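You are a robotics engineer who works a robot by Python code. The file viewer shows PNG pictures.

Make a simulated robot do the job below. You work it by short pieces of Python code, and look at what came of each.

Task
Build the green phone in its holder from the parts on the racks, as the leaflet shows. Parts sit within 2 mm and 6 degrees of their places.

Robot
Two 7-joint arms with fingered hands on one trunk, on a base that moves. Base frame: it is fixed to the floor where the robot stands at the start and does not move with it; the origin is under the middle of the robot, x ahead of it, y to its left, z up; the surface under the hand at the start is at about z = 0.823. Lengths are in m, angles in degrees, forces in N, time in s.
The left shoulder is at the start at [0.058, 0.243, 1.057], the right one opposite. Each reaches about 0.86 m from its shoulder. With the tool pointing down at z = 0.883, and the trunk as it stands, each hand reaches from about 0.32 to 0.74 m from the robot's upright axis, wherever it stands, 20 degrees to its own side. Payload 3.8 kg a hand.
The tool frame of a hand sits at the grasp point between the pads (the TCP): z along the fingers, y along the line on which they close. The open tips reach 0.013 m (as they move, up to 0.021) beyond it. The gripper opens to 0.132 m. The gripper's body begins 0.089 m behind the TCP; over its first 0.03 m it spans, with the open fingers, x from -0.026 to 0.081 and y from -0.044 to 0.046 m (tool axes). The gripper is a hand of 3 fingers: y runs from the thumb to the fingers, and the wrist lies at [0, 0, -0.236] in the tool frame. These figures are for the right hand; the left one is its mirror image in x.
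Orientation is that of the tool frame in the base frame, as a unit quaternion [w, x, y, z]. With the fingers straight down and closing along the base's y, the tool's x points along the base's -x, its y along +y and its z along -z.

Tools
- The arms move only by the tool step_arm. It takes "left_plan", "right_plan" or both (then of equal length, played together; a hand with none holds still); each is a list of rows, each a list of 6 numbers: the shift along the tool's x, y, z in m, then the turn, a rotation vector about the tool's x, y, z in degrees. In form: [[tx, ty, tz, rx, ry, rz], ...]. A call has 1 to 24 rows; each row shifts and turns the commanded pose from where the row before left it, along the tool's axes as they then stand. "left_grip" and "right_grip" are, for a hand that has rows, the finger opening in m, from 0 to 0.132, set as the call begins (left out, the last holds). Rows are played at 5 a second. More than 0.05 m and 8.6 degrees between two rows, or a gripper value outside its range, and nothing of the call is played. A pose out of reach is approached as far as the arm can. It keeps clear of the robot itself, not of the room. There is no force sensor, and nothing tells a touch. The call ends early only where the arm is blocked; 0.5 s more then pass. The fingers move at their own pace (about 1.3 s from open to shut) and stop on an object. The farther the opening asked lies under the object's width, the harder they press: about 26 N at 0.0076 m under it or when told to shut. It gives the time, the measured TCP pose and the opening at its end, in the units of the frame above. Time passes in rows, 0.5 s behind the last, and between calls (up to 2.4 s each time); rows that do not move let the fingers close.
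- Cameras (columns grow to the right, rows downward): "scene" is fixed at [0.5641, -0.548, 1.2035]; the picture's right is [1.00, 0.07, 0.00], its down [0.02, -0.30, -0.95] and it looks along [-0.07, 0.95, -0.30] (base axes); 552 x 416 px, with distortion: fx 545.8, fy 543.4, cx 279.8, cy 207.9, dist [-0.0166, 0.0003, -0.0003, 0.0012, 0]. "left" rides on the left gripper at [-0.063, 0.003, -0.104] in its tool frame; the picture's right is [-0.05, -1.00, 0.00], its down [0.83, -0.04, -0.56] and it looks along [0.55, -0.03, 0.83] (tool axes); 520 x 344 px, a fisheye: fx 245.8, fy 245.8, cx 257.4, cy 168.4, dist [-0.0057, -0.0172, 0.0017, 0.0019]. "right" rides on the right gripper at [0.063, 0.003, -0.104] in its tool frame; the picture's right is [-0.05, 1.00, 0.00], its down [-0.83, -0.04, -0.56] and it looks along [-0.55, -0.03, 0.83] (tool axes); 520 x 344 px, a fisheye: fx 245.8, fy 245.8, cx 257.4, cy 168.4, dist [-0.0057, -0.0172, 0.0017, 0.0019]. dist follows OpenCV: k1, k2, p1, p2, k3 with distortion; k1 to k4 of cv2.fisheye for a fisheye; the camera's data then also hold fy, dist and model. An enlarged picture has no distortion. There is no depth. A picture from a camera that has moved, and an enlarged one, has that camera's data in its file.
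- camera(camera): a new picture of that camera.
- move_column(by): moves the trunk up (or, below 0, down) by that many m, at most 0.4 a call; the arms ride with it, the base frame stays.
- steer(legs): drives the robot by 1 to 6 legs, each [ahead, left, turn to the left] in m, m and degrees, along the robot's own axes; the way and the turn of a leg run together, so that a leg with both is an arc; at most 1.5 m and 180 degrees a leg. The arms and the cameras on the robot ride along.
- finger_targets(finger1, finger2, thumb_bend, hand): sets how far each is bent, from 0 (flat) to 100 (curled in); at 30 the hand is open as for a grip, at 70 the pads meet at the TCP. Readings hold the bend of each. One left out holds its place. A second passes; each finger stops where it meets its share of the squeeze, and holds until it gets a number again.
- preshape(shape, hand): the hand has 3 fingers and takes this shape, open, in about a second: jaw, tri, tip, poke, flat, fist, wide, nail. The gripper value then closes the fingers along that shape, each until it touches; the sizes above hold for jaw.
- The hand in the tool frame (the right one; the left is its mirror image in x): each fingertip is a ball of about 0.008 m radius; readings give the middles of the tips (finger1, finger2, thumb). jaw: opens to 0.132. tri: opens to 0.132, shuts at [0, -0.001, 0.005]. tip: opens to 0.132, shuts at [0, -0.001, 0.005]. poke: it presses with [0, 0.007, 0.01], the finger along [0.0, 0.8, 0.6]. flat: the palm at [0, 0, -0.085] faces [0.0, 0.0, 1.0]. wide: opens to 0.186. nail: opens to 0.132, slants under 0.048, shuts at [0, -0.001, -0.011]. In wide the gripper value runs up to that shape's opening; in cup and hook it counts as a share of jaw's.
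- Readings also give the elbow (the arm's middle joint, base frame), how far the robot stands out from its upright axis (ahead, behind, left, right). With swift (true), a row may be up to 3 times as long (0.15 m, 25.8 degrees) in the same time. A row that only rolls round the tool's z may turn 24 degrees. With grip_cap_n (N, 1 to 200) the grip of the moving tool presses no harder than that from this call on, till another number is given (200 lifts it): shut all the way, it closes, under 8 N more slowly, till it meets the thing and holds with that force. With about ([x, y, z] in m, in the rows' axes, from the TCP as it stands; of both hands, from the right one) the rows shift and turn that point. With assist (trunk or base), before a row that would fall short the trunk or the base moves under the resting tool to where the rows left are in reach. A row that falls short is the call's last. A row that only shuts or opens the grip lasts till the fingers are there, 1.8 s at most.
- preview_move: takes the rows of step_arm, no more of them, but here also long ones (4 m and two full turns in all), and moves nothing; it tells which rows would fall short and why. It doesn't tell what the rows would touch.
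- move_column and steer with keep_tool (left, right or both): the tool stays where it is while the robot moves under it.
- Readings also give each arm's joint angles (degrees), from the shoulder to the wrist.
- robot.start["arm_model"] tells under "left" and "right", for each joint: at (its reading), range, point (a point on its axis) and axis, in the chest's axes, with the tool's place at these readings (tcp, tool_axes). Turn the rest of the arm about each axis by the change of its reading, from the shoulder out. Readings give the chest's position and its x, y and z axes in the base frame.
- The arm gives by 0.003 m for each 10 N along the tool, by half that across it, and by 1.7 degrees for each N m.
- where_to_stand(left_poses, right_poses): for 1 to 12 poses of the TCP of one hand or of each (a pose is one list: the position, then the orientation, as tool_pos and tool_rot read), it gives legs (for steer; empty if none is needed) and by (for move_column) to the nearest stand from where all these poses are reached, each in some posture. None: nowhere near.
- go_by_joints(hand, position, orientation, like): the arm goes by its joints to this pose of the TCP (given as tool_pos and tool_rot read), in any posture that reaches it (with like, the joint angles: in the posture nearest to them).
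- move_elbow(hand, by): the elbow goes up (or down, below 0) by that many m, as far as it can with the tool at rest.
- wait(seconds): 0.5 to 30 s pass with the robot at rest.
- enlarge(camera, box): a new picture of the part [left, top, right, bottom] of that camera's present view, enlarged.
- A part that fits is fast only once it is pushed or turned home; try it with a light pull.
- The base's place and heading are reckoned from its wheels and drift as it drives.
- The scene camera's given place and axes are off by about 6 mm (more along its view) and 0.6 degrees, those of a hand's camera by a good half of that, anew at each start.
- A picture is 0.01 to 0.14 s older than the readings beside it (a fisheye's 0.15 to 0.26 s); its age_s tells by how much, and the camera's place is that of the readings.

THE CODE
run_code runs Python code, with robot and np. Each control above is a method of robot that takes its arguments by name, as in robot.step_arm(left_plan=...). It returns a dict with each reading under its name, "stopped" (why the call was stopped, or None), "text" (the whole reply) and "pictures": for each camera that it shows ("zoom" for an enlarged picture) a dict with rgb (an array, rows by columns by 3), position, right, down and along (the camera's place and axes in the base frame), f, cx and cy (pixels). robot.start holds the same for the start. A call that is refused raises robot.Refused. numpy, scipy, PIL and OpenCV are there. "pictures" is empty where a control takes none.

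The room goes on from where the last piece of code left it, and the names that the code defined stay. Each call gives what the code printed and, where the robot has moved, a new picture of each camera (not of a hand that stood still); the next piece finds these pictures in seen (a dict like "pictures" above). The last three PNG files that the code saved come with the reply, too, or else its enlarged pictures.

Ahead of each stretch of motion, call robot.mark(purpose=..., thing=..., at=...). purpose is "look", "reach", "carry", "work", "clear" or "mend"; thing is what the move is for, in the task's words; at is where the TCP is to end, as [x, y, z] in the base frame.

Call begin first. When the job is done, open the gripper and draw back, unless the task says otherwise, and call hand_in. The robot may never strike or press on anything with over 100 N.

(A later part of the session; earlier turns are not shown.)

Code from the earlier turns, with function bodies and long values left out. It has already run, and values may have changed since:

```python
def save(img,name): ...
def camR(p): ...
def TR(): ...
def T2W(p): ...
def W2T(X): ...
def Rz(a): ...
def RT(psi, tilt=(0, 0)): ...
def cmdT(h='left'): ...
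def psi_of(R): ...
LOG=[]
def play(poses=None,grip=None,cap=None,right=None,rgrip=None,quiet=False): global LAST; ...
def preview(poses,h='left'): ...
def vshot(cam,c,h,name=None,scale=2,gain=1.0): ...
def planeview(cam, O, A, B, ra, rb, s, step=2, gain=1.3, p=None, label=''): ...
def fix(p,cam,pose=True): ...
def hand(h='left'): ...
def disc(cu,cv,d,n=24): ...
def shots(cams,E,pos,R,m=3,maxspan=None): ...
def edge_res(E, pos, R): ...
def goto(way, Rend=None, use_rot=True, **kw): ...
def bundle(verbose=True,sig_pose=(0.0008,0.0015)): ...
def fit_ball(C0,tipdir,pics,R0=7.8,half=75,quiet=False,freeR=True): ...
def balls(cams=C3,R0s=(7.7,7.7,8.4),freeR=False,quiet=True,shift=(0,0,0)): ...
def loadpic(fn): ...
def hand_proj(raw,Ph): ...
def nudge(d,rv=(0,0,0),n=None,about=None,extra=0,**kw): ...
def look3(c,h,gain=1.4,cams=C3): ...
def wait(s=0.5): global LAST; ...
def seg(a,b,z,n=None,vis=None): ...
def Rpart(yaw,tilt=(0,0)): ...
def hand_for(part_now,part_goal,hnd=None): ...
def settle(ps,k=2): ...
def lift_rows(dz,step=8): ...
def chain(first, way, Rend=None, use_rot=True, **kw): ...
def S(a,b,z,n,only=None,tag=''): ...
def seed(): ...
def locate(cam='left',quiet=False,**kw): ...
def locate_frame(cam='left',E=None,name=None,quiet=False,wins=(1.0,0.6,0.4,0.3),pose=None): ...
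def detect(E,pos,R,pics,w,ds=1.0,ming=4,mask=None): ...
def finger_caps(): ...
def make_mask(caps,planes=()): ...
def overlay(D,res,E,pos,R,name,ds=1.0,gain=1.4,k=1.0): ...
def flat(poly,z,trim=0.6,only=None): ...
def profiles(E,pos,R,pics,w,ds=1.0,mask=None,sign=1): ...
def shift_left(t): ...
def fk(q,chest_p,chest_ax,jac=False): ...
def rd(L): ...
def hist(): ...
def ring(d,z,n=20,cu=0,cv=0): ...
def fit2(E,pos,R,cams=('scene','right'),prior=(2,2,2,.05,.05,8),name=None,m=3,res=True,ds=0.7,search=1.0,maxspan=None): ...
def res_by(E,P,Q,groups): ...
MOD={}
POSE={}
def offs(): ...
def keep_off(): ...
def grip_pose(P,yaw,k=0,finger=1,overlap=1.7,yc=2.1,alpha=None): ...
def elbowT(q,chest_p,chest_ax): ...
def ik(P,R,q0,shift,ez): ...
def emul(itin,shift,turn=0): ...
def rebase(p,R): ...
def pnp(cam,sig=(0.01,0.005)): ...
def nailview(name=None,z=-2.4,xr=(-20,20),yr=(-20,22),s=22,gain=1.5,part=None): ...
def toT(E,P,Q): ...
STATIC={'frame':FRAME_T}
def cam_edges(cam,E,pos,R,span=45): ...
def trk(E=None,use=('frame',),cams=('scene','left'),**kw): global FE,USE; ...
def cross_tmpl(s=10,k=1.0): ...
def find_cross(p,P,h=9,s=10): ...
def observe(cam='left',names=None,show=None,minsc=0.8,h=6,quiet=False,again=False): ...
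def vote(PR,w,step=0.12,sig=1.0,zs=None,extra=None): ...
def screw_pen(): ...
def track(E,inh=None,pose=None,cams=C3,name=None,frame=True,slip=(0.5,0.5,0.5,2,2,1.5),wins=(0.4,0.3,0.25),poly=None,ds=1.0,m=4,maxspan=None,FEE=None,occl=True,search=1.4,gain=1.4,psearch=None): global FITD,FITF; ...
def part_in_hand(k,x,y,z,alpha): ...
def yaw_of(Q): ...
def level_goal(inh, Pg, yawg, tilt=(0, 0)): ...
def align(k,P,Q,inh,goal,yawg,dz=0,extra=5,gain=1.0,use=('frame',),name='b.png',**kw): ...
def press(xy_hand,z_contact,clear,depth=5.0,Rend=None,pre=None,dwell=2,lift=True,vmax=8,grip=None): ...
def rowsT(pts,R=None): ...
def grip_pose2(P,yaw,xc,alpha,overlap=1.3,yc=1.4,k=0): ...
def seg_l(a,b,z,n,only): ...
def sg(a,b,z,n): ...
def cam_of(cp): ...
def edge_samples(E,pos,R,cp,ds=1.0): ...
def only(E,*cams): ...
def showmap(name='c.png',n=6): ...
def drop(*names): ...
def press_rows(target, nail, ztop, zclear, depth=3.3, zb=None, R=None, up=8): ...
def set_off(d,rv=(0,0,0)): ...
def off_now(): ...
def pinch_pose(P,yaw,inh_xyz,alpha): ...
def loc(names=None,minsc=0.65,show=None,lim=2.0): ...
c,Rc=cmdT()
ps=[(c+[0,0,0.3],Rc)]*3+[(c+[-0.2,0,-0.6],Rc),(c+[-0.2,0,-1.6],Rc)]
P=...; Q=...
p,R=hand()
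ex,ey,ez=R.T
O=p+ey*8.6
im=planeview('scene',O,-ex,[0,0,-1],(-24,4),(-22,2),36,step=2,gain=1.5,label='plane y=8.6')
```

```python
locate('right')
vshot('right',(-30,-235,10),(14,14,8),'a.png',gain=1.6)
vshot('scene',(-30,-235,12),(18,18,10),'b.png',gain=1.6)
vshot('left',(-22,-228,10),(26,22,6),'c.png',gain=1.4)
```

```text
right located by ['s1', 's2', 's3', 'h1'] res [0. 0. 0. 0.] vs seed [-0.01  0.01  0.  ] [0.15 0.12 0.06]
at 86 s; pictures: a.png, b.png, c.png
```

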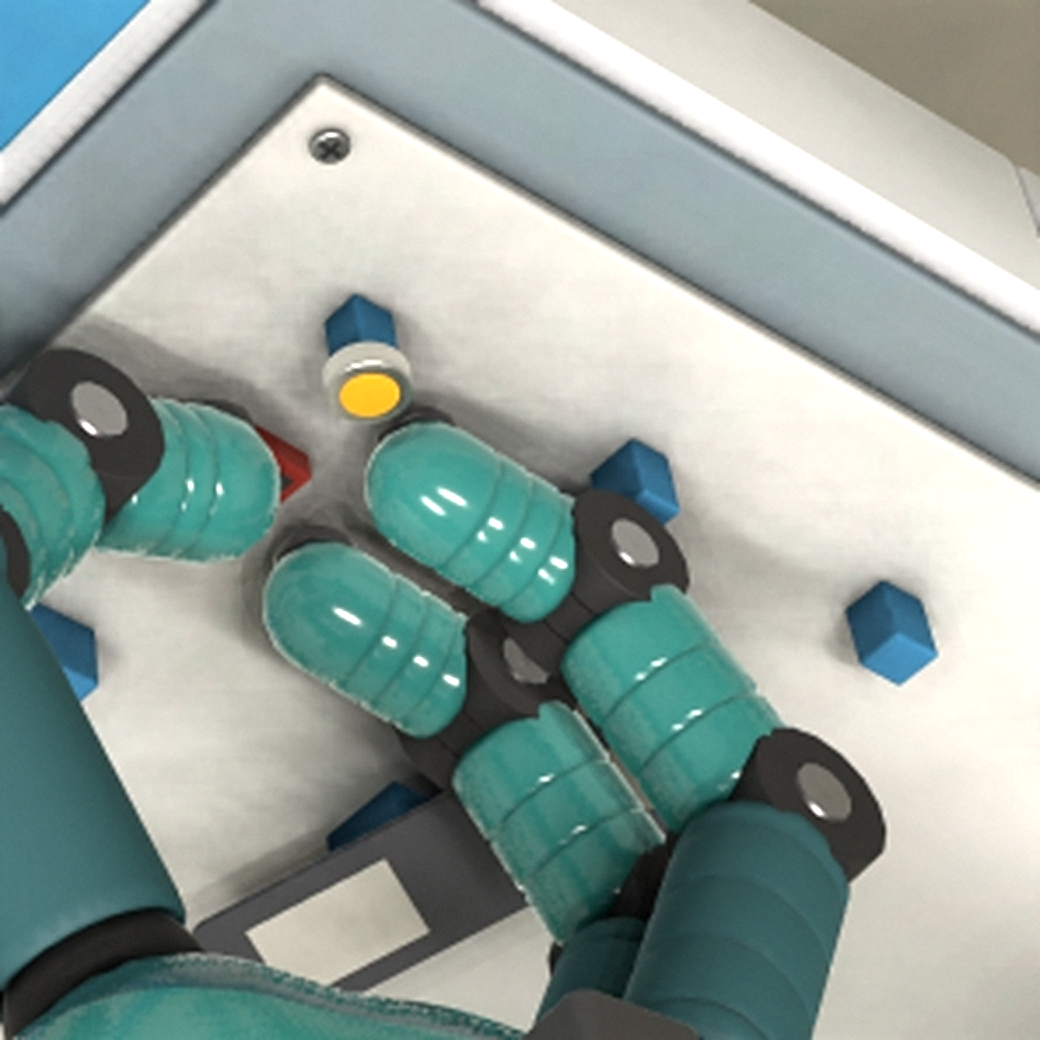

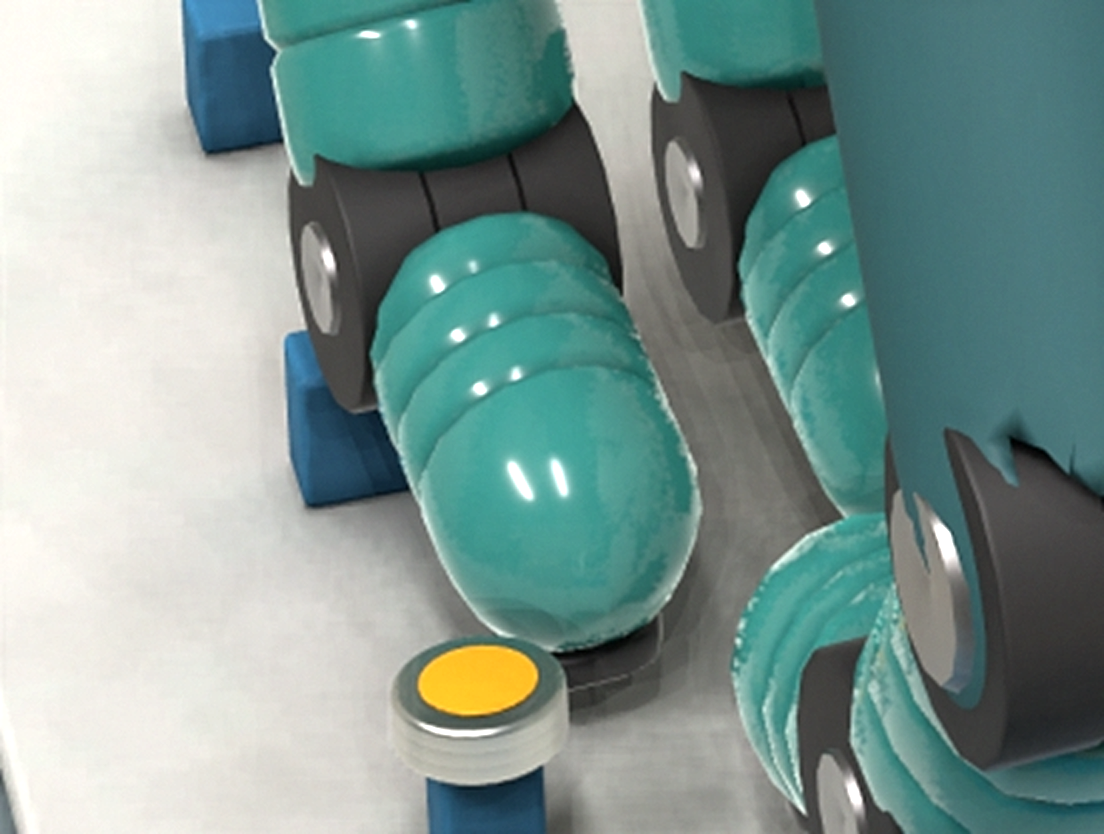

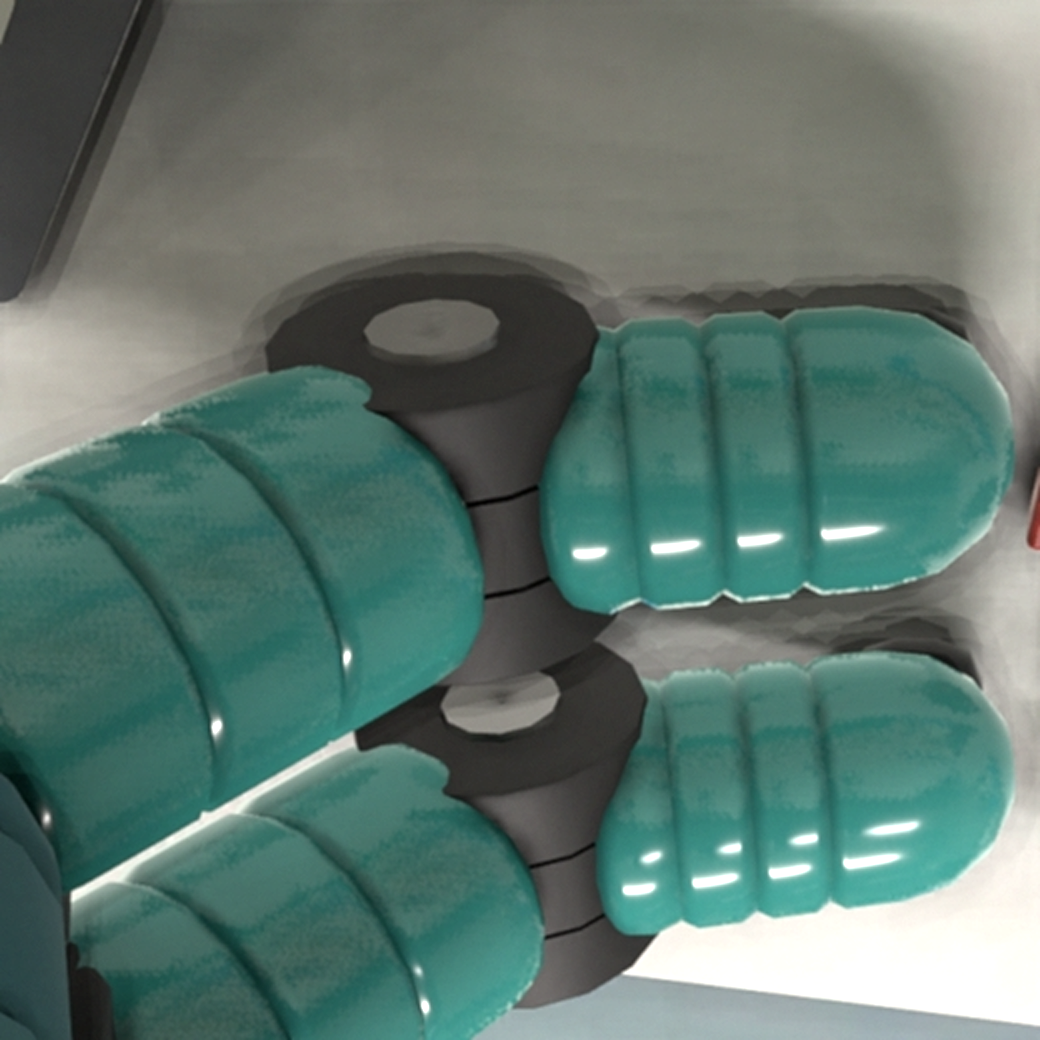

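```python
def ray(p,cam,xy,scale=2):
    q=fix(p,cam); x=(xy[0]+.5)/scale-.5; y=(xy[1]+.5)/scale-.5
    d=np.array([(x-q['cx'])/q['f'],(y-q['cy'])/q['f'],1.0])@camR(q); d=TR().T@d
    return W2T(q['position']),d/np.linalg.norm(d)
def tri(*rs):
    A=sum(np.eye(3)-np.outer(d,d) for o,d in rs); b=sum((np.eye(3)-np.outer(d,d))@o for o,d in rs); X=np.linalg.solve(A,b)
    return X,[round(float(np.linalg.norm(np.cross(X-o,d))),2) for o,d in rs]
pr,_=vshot('right',(-30,-235,10),(14,14,8)); psn,_=vshot('scene',(-30,-235,12),(18,18,10)); pl,_=vshot('left',(-22,-228,10),(26,22,6))
p,R=hand()
X,e=tri(ray(pr,'right',(635,543)),ray(psn,'scene',(318,278))); print('f2 knuckle cap',X.round(2),e,(R.T@(X-p)).round(2))
X,e=tri(ray(pr,'right',(526,657)),ray(psn,'scene',(682,193))); print('f1 knuckle cap',X.round(2),e,(R.T@(X-p)).round(2))
balls(cams=['left','scene','right'],freeR=True,shift=(0,2,0))
ex,ey,ez=R.T
im=planeview('right',p+ex*20.5-[0,0,p[2]],ey,[0,0,-1],(0,52),(-32,2),22,step=2,gain=1.7,label='plane x=20.5: right=y, down=-z(table)'); save(im,'a.png')
im=planeview('right',p+ex*9.5-[0,0,p[2]],ey,[0,0,-1],(-50,2),(-32,2),22,step=2,gain=1.7,label='plane x=9.5: right=y, down=-z(table)'); save(im,'b.png')
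```

```text
f2 knuckle cap [ -42.45 -229.47   19.97] [0.03, 0.03] [ 20.04  34.87 -17.17]
f1 knuckle cap [ -19.82 -226.12   19.47] [0.22, 0.22] [ -2.83  35.42 -16.64]
f1 table [  -8.75 -246.67   14.12] hand [-11.29  13.69 -11.22] R 7.24 read [-12.7  12.1 -10.4]
f2 table [ -31.65 -249.75   14.41] hand [ 11.81  13.43 -11.55] R 7.55 read [ 12.7  11.6 -10.7]
th table [ -17.42 -272.07   15.35] hand [  0.42 -10.46 -12.42] R 8.38 read [ -0.3 -12.8 -12. ]
at 86 s; pictures: a.png, b.png
```

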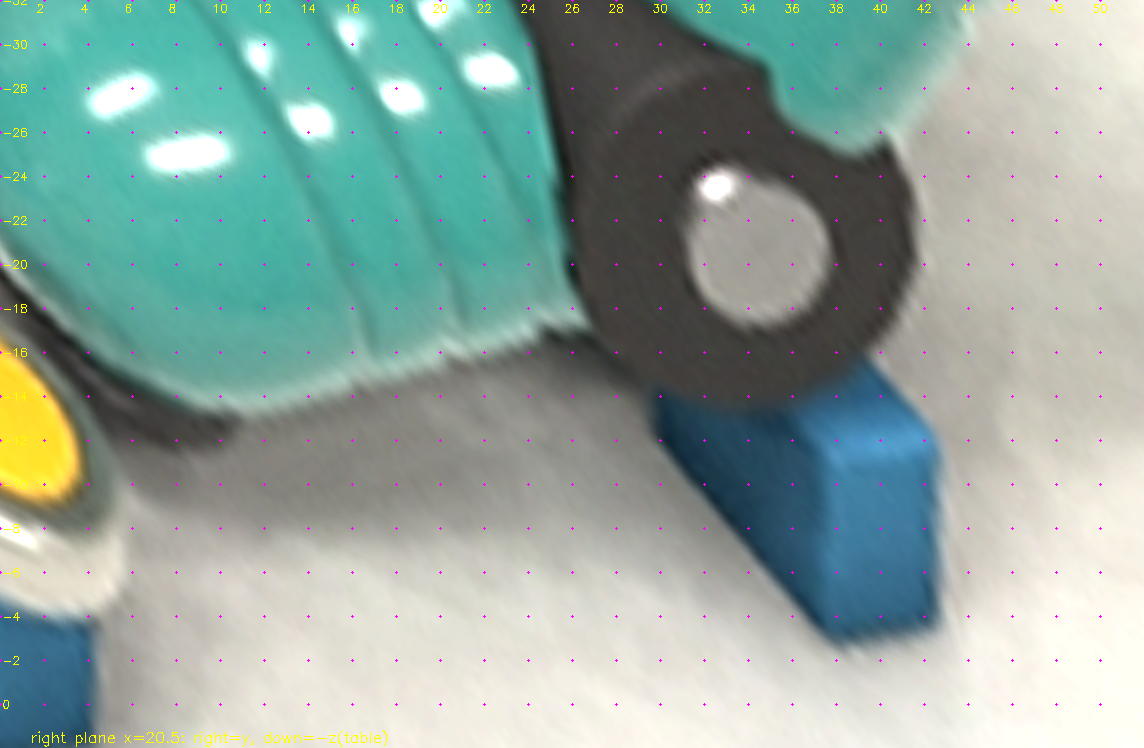

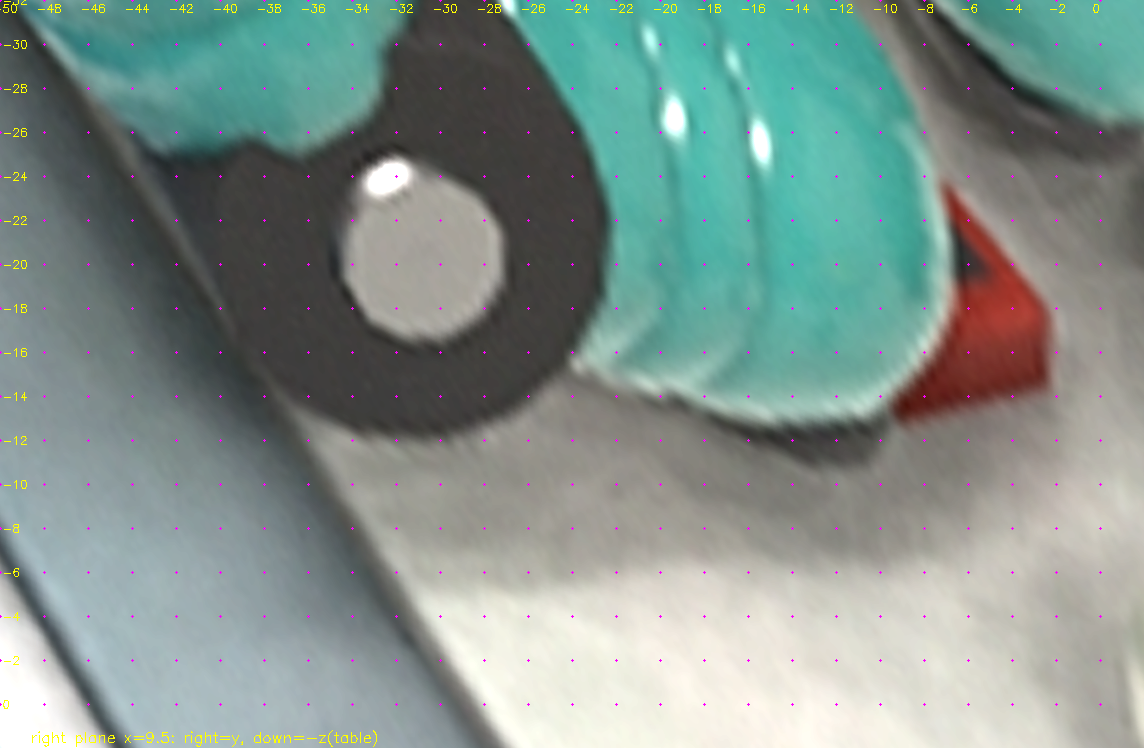

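```python
POSE['ear']=(P.copy(),Q.copy()); Pe,Qe=POSE['ear']
set_off([-0.8,-1.1,1.0],[-0.05,-0.1,-0.22])
RG=RT(-4.5); G=np.array([Pe[0],Pe[1],6.4])-RG@np.array([-4.9,1.5,-5.3])
p,R=hand(); print(p,G)
ps=rowsT([[p[0],p[1],4.8]],R)+rowsT([[(p[0]+G[0])/2,(p[1]+G[1])/2,5.0]],RT(1.2))+rowsT([[G[0],G[1],4.5],[G[0],G[1],2.6],G],RG)
play(settle(ps,3))
loc(['s1','s2'],lim=3.5,show='c.png')
P,Q,inh,pics=trk(MOD['ear'],pose=POSE['ear'],use=['frame','motor','spk'],slip=(0.6,0.6,0.05,.1,.1,4),name='b.png',ds=0.5,search=0.8,cams=['left']); keep_off(); hist()
nailview('a.png',yr=(-16,18),xr=(-22,12),s=26,gain=1.5,z=-3.3)
```

```text
[ -18.267  -261.6581    2.9098] [ -17.7554 -261.9714    1.1   ]
left t 87.4 meas [ -21.24 -263.03    1.99] psi -4.48 tilt [-0.2   0.16] | cmd [ -16.96 -260.87    0.1 ] psi -4.28 | w 0.0084 stopped None
   tips [[-12.7, 12.1, -10.4], [12.7, 11.6, -10.7], [-0.3, -12.8, -12.0]] bend [72.0, 72.0, 58.0] q [-46.0, 140.1, 71.6, 121.4, -78.6, 67.3, -4.9]
weak screws [] dropped []
left located by ['s1', 's2'] res [0. 0.] vs seed [0.03 0.03 0.05] [-0.31  0.47 -0.15]
  vote hand [-0.08  0.16 -0.08] 0.35  vote part [-0.2   0.04 -0.44] 0.45
PART [ -12.62 -260.9     6.64] yaw -3.06 tilt [ 0.01 -0.05] [('left', 105, 96)] slip [ 0.14 -0.03  0.02  0.   -0.02  0.05] in hand [-5.34  0.99 -5.01]
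HAND [ -18.02 -261.47    1.63] psi -4.42 [-0.    0.02] -cmd [-1.06 -0.59  1.53] vs seed [0.08 0.11 0.11] map 36 21 ['s1', 's2']
cmd step [ 0.55 -0.08  0.18] true step [ 0.25  0.19 -1.28] dq [ -0.2  -0.3   0.6   0.2  -0.2   0.3 -11.2]
at 87 s; pictures: scene, left, b.png, a.png
```

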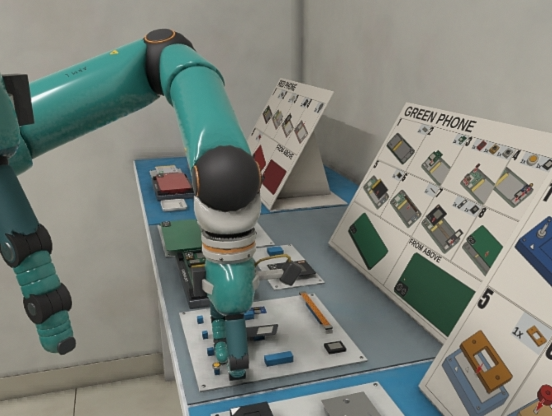

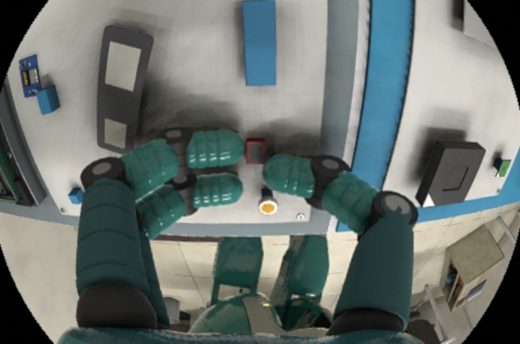

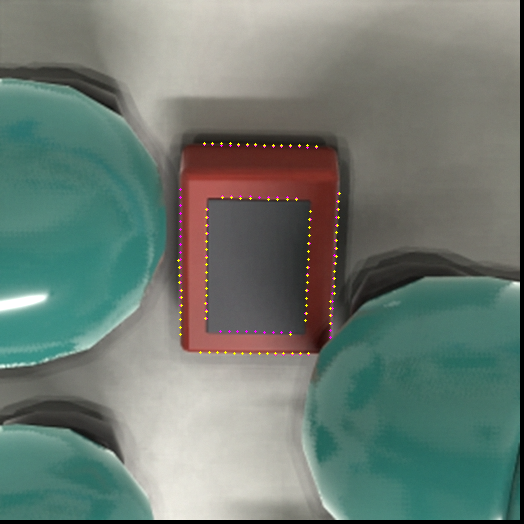

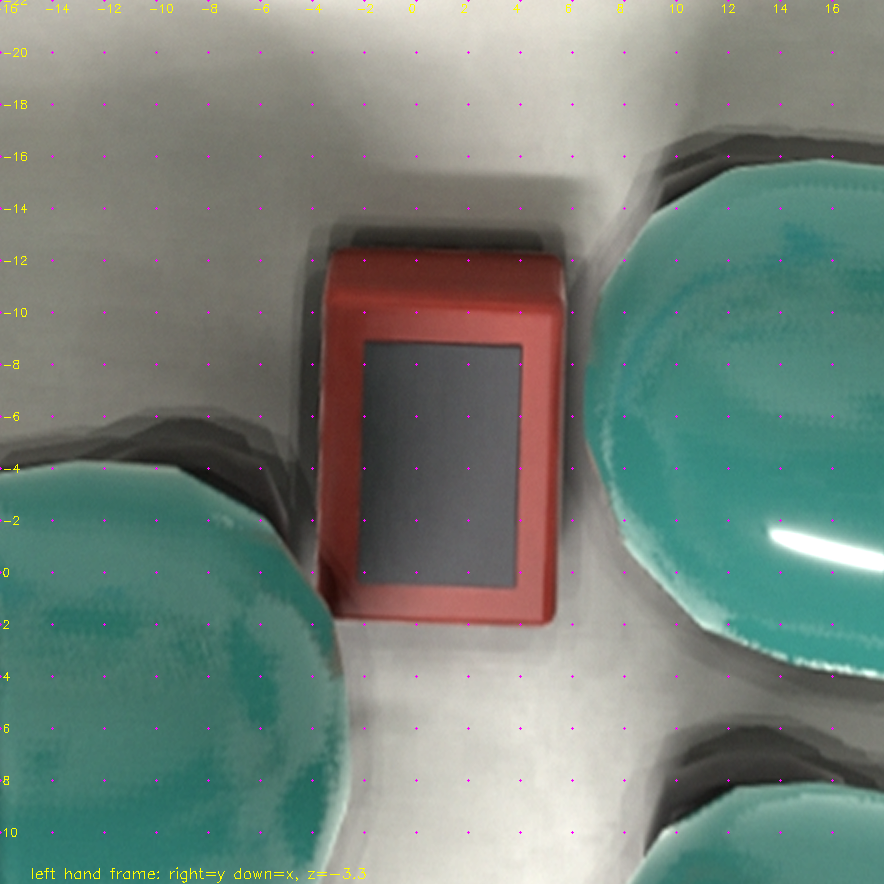

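```python
robot.mark(purpose='reach',thing='red earpiece',at=T2W([-18,-262,1.0]).tolist())
nudge([0,-0.6,-0.7],n=1,extra=2,quiet=True)
loc(['s1','s2'],lim=3.5)
P,Q,inh,pics=trk(MOD['ear'],pose=POSE['ear'],use=['frame','motor','spk'],slip=(0.3,0.3,0.05,.1,.1,4),ds=0.5,search=0.8,cams=['left']); keep_off(); hist()
if inh[0][2]<-5.35:
    nudge([0,0,0],n=1,extra=2,grip=0,cap=4)
    loc(['s1','s2'],lim=3.5); trk(use=['frame','motor','spk'],search=0.6); hist()
nailview('a.png',yr=(-16,18),xr=(-22,12),s=26,gain=1.5,z=-5.3)
```

```text
weak screws [] dropped []
left located by ['s1', 's2'] res [0. 0.] vs seed [-0.01 -0.03  0.06] [ 0.37 -0.11  0.49]
  vote hand [-0.08  0.04 -0.08] 0.38  vote part [0.52 0.04 0.52] 0.47
PART [ -12.55 -260.78    6.64] yaw -3.00 tilt [ 0.01 -0.05] [('left', 104, 94)] slip [ 0.2   0.08  0.02  0.   -0.02  0.11] in hand [-5.5   2.08 -6.17]
HAND [ -18.19 -262.44    0.47] psi -4.34 [-0.02  0.  ] -cmd [-1.23 -0.97  1.07] vs seed [0.01 0.05 0.03] map 36 24 ['s1', 's2']
cmd step [ 0.  -0.6 -0.7] true step [-0.17 -0.98 -1.15] dq [-0.1  0.3 -0.1 -0.1 -0.1 -0.1  0.1]
left t 89.1 meas [ -20.23 -264.05    2.29] psi -4.37 tilt [-0.09  0.14] | cmd [ -16.96 -261.47   -0.6 ] psi -4.28 | w 0.0011 stopped None
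   tips [[-12.0, 10.4, -9.9], [12.2, 5.8, -10.5], [0.0, -9.8, -12.1]] bend [73.0, 75.0, 87.0] q [-46.1, 140.3, 71.5, 121.3, -78.7, 67.2, -4.8]
weak screws [] dropped []
left located by ['s1', 's2'] res [0. 0.] vs seed [-0.    0.02  0.02] [-0.13 -0.06 -0.08]
  vote hand [0.   0.12 0.  ] 0.44
HAND [ -18.   -262.19    0.62] psi -4.29 [-0.04 -0.02] -cmd [-1.05 -0.72  1.22] vs seed [0.09 0.08 0.12] map 37 24 ['s1', 's2']
cmd step [0. 0. 0.] true step [0.18 0.25 0.15] dq [ 0.  -0.1  0.   0.   0.   0.   0. ]
at 89 s; pictures: scene, left, a.png
```

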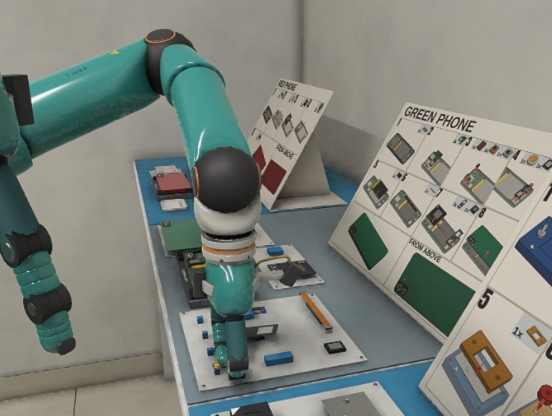

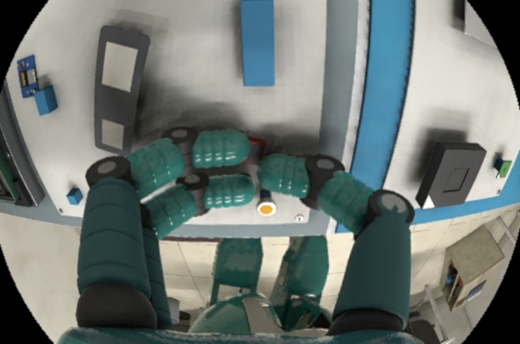

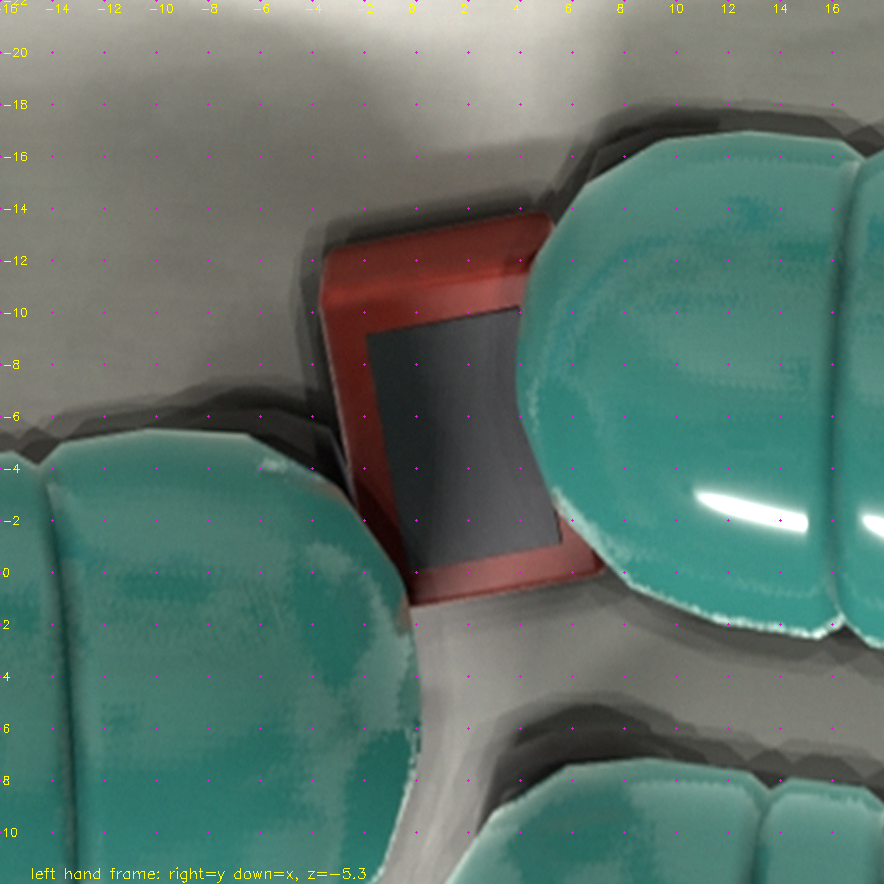

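```python
robot.mark(purpose='carry',thing='red earpiece',at=T2W([21,71,20.8]).tolist())
p,R=hand()
inh=(np.array([-5.45,1.85,-6.0]),R.T@Rz(psi_of(R)-10.5))
play(settle(lift_rows(30,8),2),quiet=True)
del STATIC['ear']
loc(['s1','s2'],lim=3.5)
P,Q,inh,pics=trk(MOD['ear'],inh=inh,use=['frame','motor','spk'],slip=(0.5,0.5,0.05,2,2,3),ds=0.4,search=0.8,psearch=0.4,cams=['left'],name='b.png',occl=False); keep_off(); hist()
nailview('a.png',yr=(-16,18),xr=(-22,12),s=26,gain=1.5,z=-5.3)
vshot('right',P,(12,12,8),'c.png',gain=1.5)
```

```text
weak screws [] dropped []
left located by ['s1'] res [0.] vs seed [-0.03 -0.   -0.03] [-0.02 -0.5   0.03]
  vote hand [ 0.4  -0.32  0.16] 0.28  vote part [ 0.2  -0.16 -0.04] 0.29
PART [ -11.54 -261.76   37.11] yaw -14.94 tilt [-1.67 -0.01] [('left', 87, 66)] slip [ 0.18 -0.17  0.01 -1.55 -0.1   0.03] in hand [-5.65  1.69 -6.01]
HAND [ -17.31 -263.03   31.11] psi -4.47 [-0.16  0.08] -cmd [-0.35 -1.55  1.71] vs seed [ 0.33 -0.75  0.94] map 144 129 ['s1']
cmd step [ 0.  0. 30.] true step [ 0.7  -0.83 30.48] dq [ 3.6 -1.4  1.4 -0.2  4.1  3.5 -1.5]
at 91 s; pictures: scene, left, b.png, a.png, c.png
```

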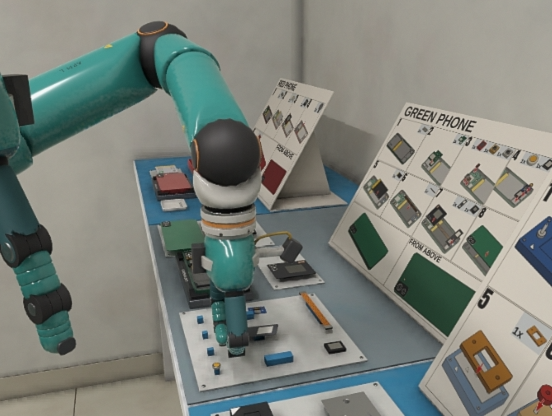

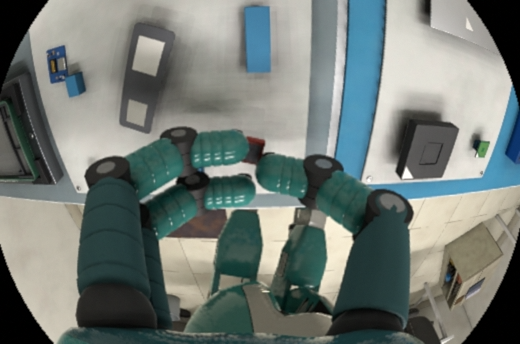

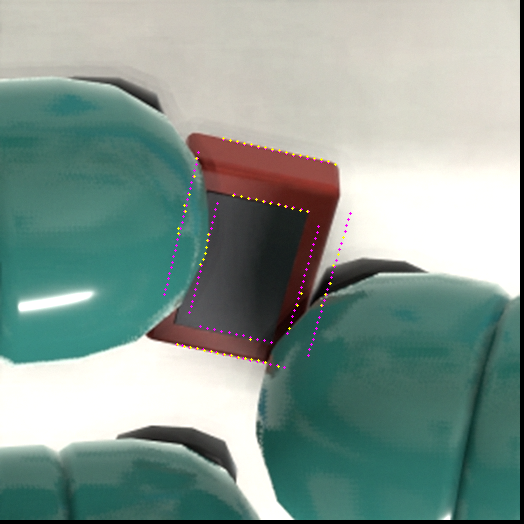

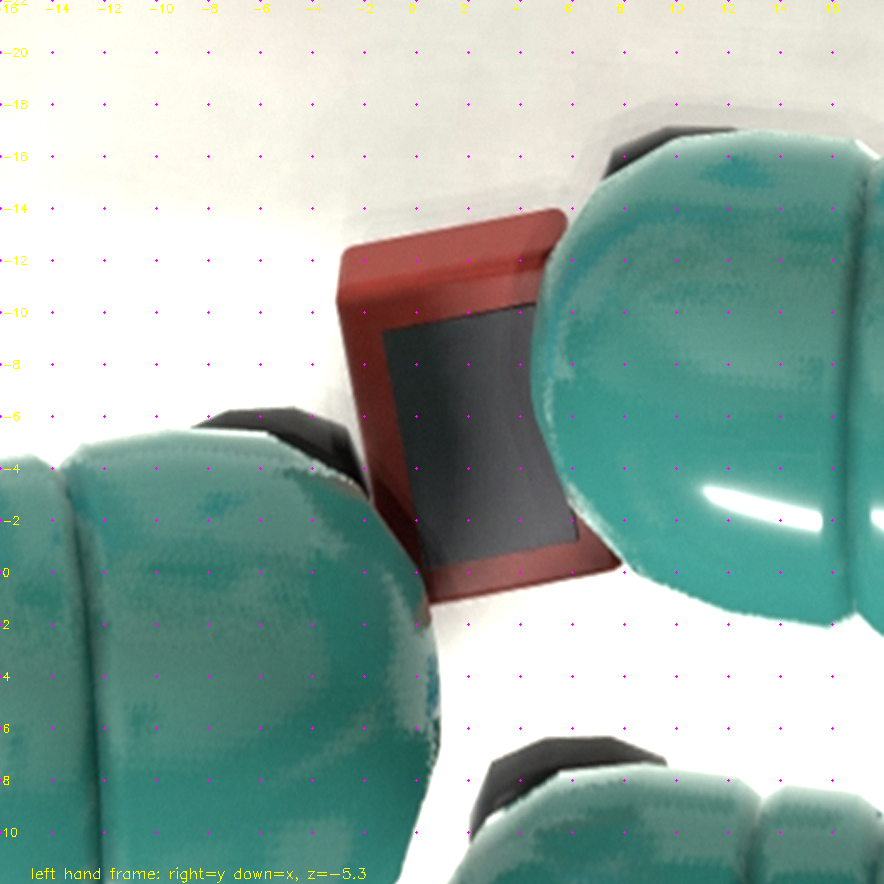

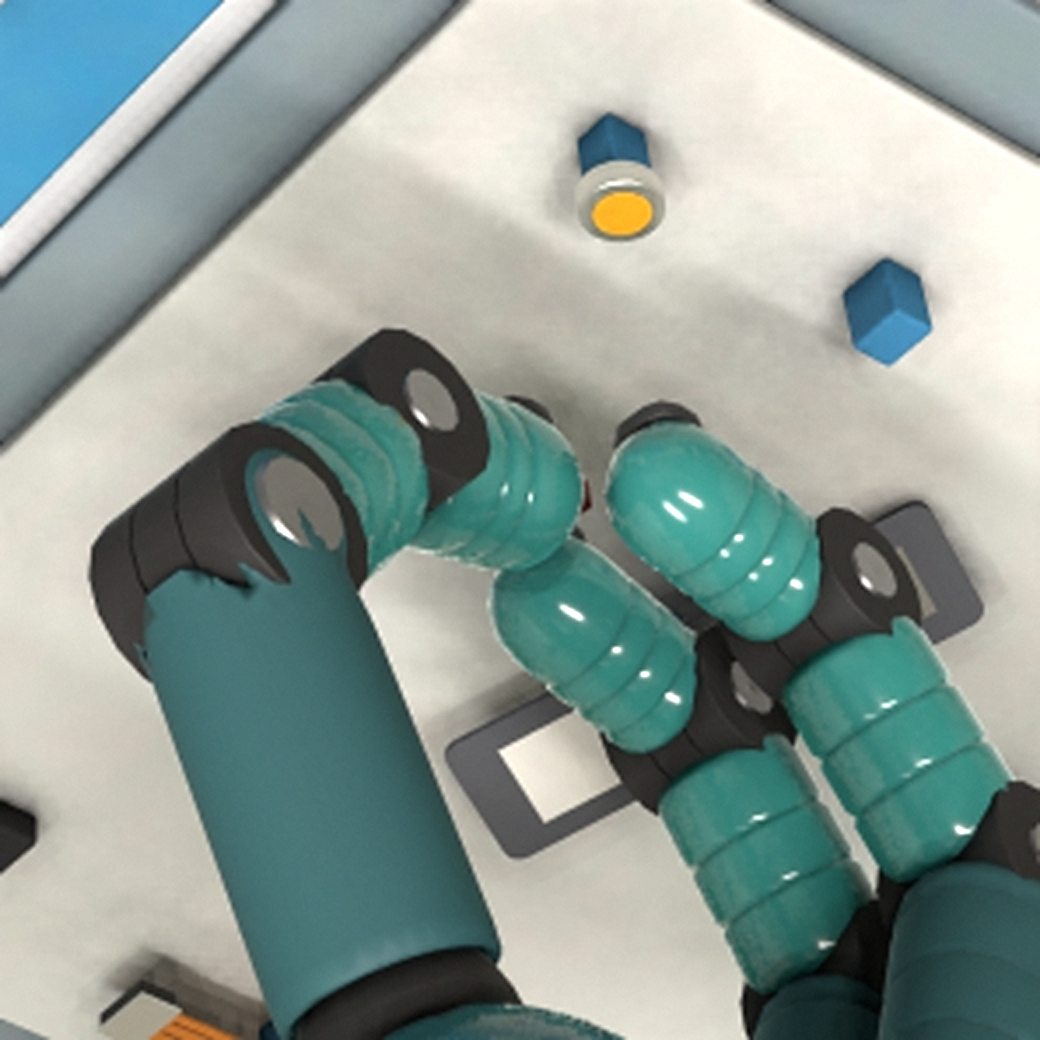

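```python
MOD['earh']=[sg((6.2,-3.6),(6.2,3.4),-3.25,(1,0)),sg((-6.2,-2.0),(-6.2,3.6),0,(-1,0)),sg((5.4,-4.55),(-1.0,-4.55),-0.2,(0,-1)),
  sg((4.6,-2.5),(4.6,2.0),0.05,(1,0)),sg((4.0,-3),(-1.5,-3),0.05,(0,-1)),sg((-4.6,-2.0),(-4.6,2.5),0.05,(-1,0))]
inh=(np.array([-5.55,2.45,-6.0]),hand()[1].T@Rz(psi_of(hand()[1])-11))
for it in range(2):
    P,Q,inh,pics=trk(MOD['earh'],inh=inh,use=['frame','motor','spk'],slip=(0.5,0.5,0.02,1.5,1.5,3),ds=0.3,search=0.5,psearch=0.0,cams=['left'],name='b.png',occl=False); keep_off()
edge_res(MOD['earh'],P,Q); print(psi_of(hand()[1])-yaw_of(Q))
```

```text
vote hand [ 0.1  -0.02 -0.02] 0.4
PART [ -11.22 -260.97   37.25] yaw -14.96 tilt [-0.24 -0.29] [('left', 109, 95)] slip [ 0.26  0.03  0.   -0.2  -0.32  0.48] in hand [-5.8  2.5 -6. ]
HAND [ -17.22 -263.03   31.26] psi -4.44 [-0.2   0.11] -cmd [-0.26 -1.56  1.86] vs seed [ 0.09 -0.01  0.15] map 149 136 ['s1']
  vote hand [ 0.1  -0.02 -0.02] 0.41
PART [ -11.31 -261.04   37.5 ] yaw -14.96 tilt [-0.4  -0.29] [('left', 109, 94)] slip [ 0.    0.    0.   -0.11  0.02  0.03] in hand [-5.81  2.5  -6.01]
HAND [ -17.3  -263.1    31.51] psi -4.47 [-0.26  0.09] -cmd [-0.35 -1.63  2.11] vs seed [-0.09 -0.07  0.25] map 147 137 ['s1']
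0 [ 6.2 -3.6] [6.2 3.4] {'left': (0.08, 23)}
1 [-6.2 -2. ] [-6.2  3.6] {'left': (-0.02, 18)}
2 [ 5.4 -4.6] [-1.  -4.6] {'left': (-0.01, 20)}
3 [ 4.6 -2.5] [4.6 2. ] {'left': (-0.05, 15)}
4 [ 4. -3.] [-1.5 -3. ] {'left': (0.02, 18)}
5 [-4.6 -2. ] [-4.6  2.5] {'left': (0.18, 15)}
10.486114018309493
at 91 s; pictures: b.png
```

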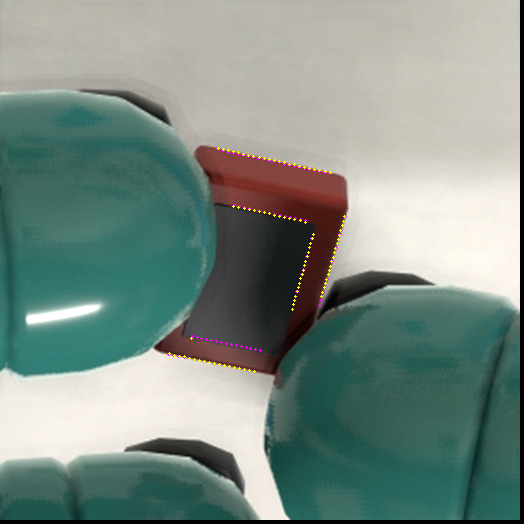

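```python
OFFRACK=([-0.9,-0.9,1.0],[-0.05,-0.05,-0.15])
G,RG=level_goal(inh,[25.9,73.1,29.3],0.07); print(G,psi_of(RG))
set_off([0.2,-0.8,-0.9],[-0.1,0.2,-0.3])
ps=goto([[-14,-245,36],[G[0],G[1]-10,33],G+[0,0,3]],RG,vmax=42,rnd=8,rot_span=(0.1,0.8))
ps=chain(ps,[G],n=2)
print(len(ps),preview(ps)); play(settle(ps,5),quiet=True)
observe('left',show='c.png',quiet=True); locate('left'); keep_off()
trk(search=2.0); keep_off()
P,Q,inh,pics=trk(MOD['earh'],inh=inh,cams=['left'],slip=(0.4,0.4,0.02,1,1,1.5),name='b.png',ds=0.3,search=0.6,psearch=0.5,occl=False); keep_off(); hist(); showmap('a.png')
```

```text
[20.6484 69.5814 23.292 ] 10.557814714281879
12 every row is in reach
left fingertips at the last pose, as now bent (base frame): [[0.39, 0.34, 0.857], [0.372, 0.323, 0.859], [0.39, 0.316, 0.859]]
left located by ['s4', 'm1'] res [0.01 0.01] vs seed [-0.07 -0.01 -0.02] [ 0.15 -1.64 -0.27]
  vote hand [ 0.04 -0.32 -0.2 ] 0.25
HAND [22.17 69.5  22.12] psi 10.61 [-0.11 -0.06] -cmd [ 1.73 -0.88 -2.08] vs seed [-0.12 -0.32 -0.41] map 543 410 ['s4', 'm1']
  vote hand [ 0.   -0.12  0.  ] 0.25  vote part [ 0.22 -0.02  0.1 ] 0.49
PART [27.5  73.07 27.96] yaw -0.67 tilt [0.24 0.  ] [('left', 109, 81)] slip [ 0.17 -0.01  0.    0.48  0.45 -0.82] in hand [-5.97  2.46 -6.01]
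HAND [22.09 69.53 21.95] psi 10.64 [-0.19 -0.05] -cmd [ 1.65 -0.85 -2.24] vs seed [-0.08  0.03 -0.16] map 606 430 ['s4', 'm1']
cmd step [ 37.4  331.85  -5.21] true step [ 39.4  332.56  -9.15] dq [ -2.8 -50.   -5.6  -7.6  -7.8  12.2 -39.1]
[-14. -78.  22.] 59 med 0.02 mad 0.06
[-36.  -8.  23.] 15 med -0.16 mad 0.16
[-33.  22.  22.] 56 med -0.02 mad 0.04
[-27.  63.  21.] 146 med 0.03 mad 0.06
[ 20. -64.  21.] 114 med -0.05 mad 0.06
[ 35. -19.  23.] 38 med -0.11 mad 0.11
[27. 25. 21.] 84 med 0.01 mad 0.09
[29. 62. 22.] 94 med 0.03 mad 0.09
at 94 s; pictures: scene, left, c.png, b.png, a.png
```

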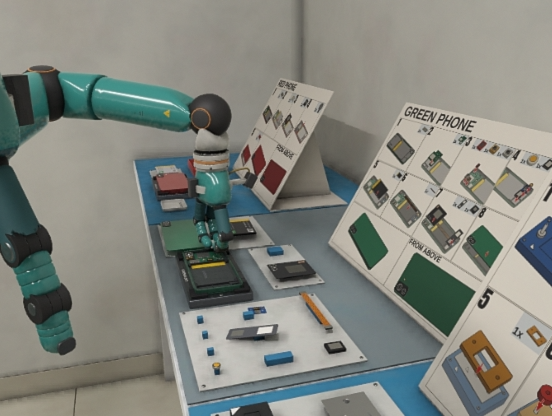

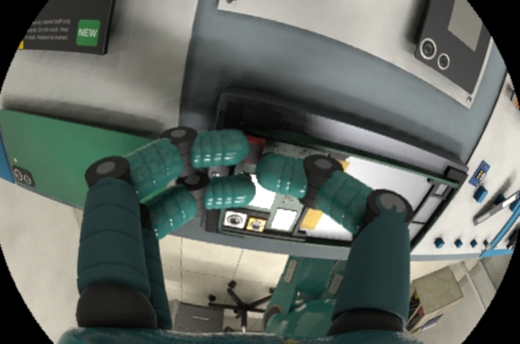

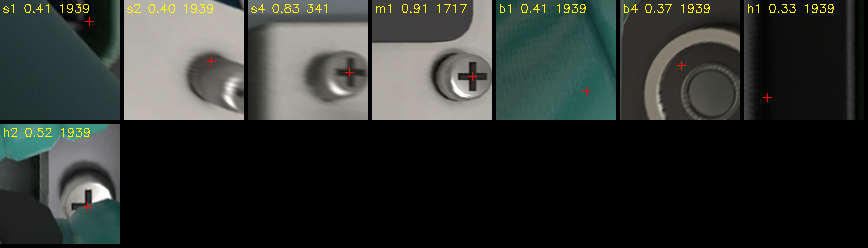

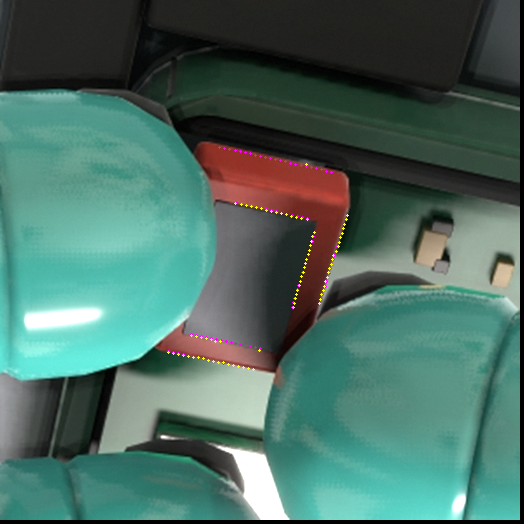

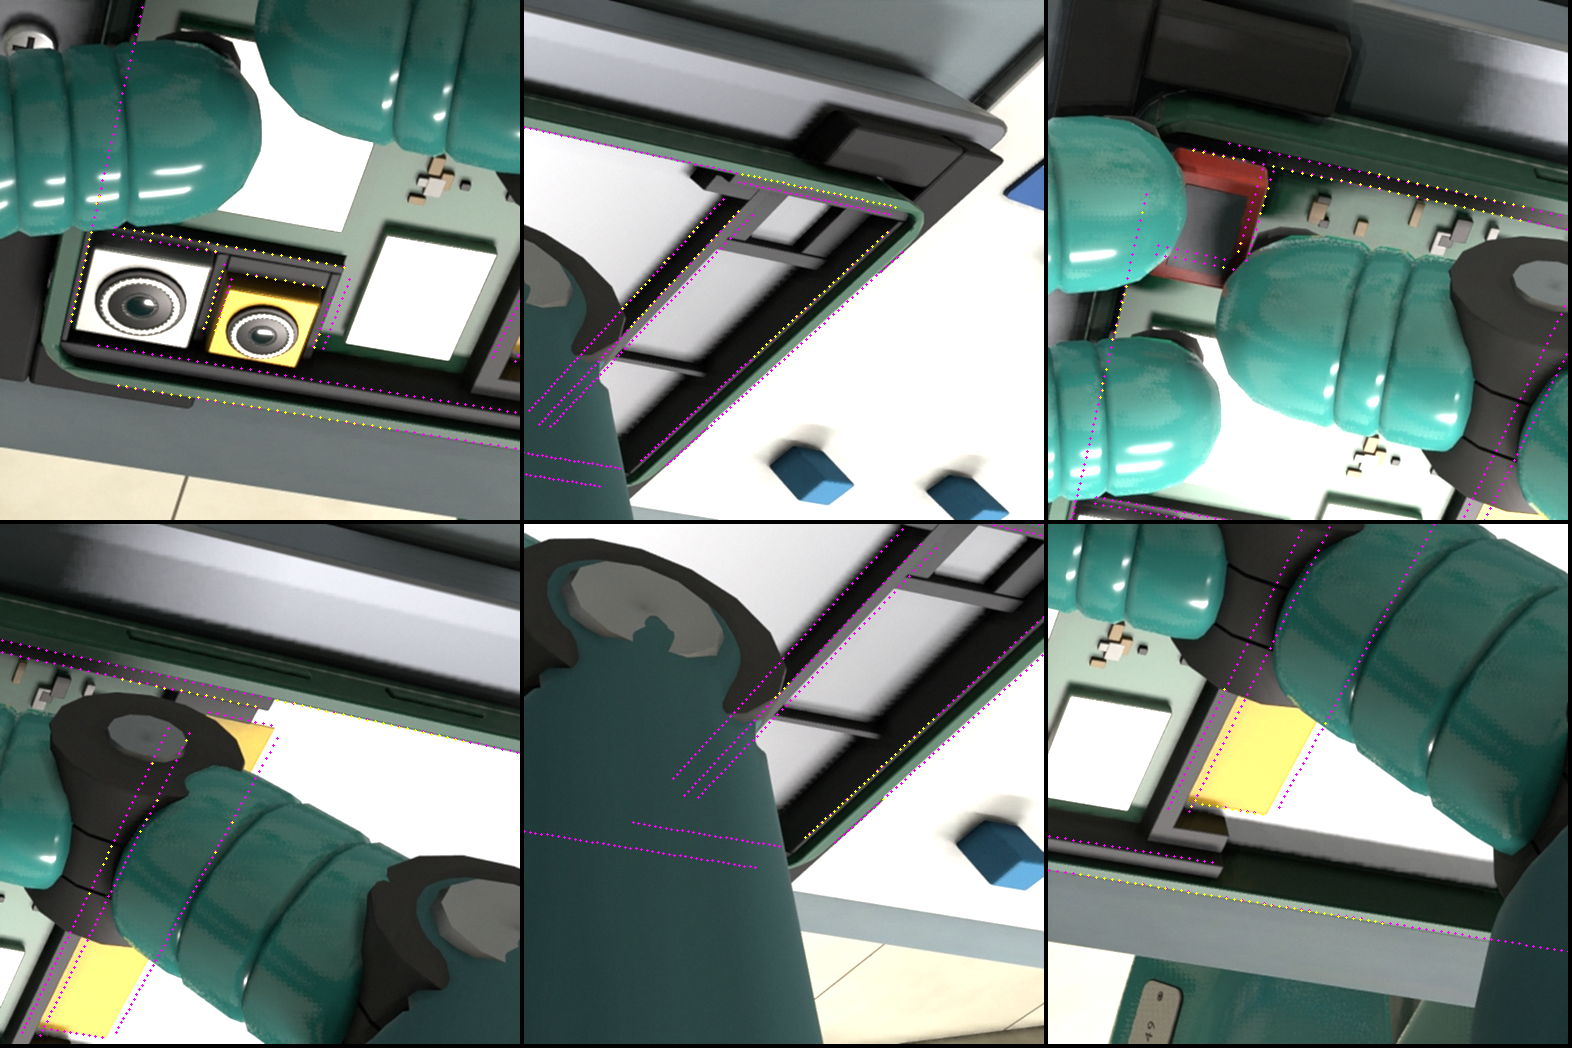

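```python
drop('s4')
set_off([1.2,-1.6,-1.2],[-0.1,0.1,-0.3])
locate('left'); keep_off()
for it in range(3):
    trk(search=2.0); keep_off()
showmap('a.png')
```

```text
left located by ['m1'] res [0.] vs seed [-0.03  0.03  0.05] [-0.41 -0.9   0.18]
  vote hand [ 0.04 -0.32 -0.08] 0.26
HAND [22.   68.8  22.03] psi 10.71 [ 0.05 -0.06] -cmd [ 1.55 -1.58 -2.16] vs seed [-0.22 -0.61 -0.28] map 574 426 ['m1']
  vote hand [-0.08 -0.32 -0.2 ] 0.31
HAND [21.88 68.48 21.85] psi 10.75 [ 0.06 -0.05] -cmd [ 1.43 -1.9  -2.35] vs seed [-0.12 -0.31 -0.18] map 632 427 ['m1']
  vote hand [-0.08 -0.08 -0.08] 0.32
HAND [21.89 68.47 21.87] psi 10.75 [ 0.07 -0.03] -cmd [ 1.44 -1.92 -2.32] vs seed [ 0.01 -0.02  0.02] map 626 418 ['m1']
[-14. -75.  22.] 64 med 0.06 mad 0.11
[-28.  25.  21.] 106 med 0.11 mad 0.11
[-28.  57.  20.] 128 med 0.06 mad 0.09
[ 20. -63.  20.] 152 med 0.03 mad 0.09
[ 35. -20.  23.] 40 med 0.03 mad 0.03
[33. 23. 22.] 64 med 0.05 mad 0.08
[31. 59. 22.] 72 med -0.01 mad 0.03
at 94 s; pictures: a.png
```

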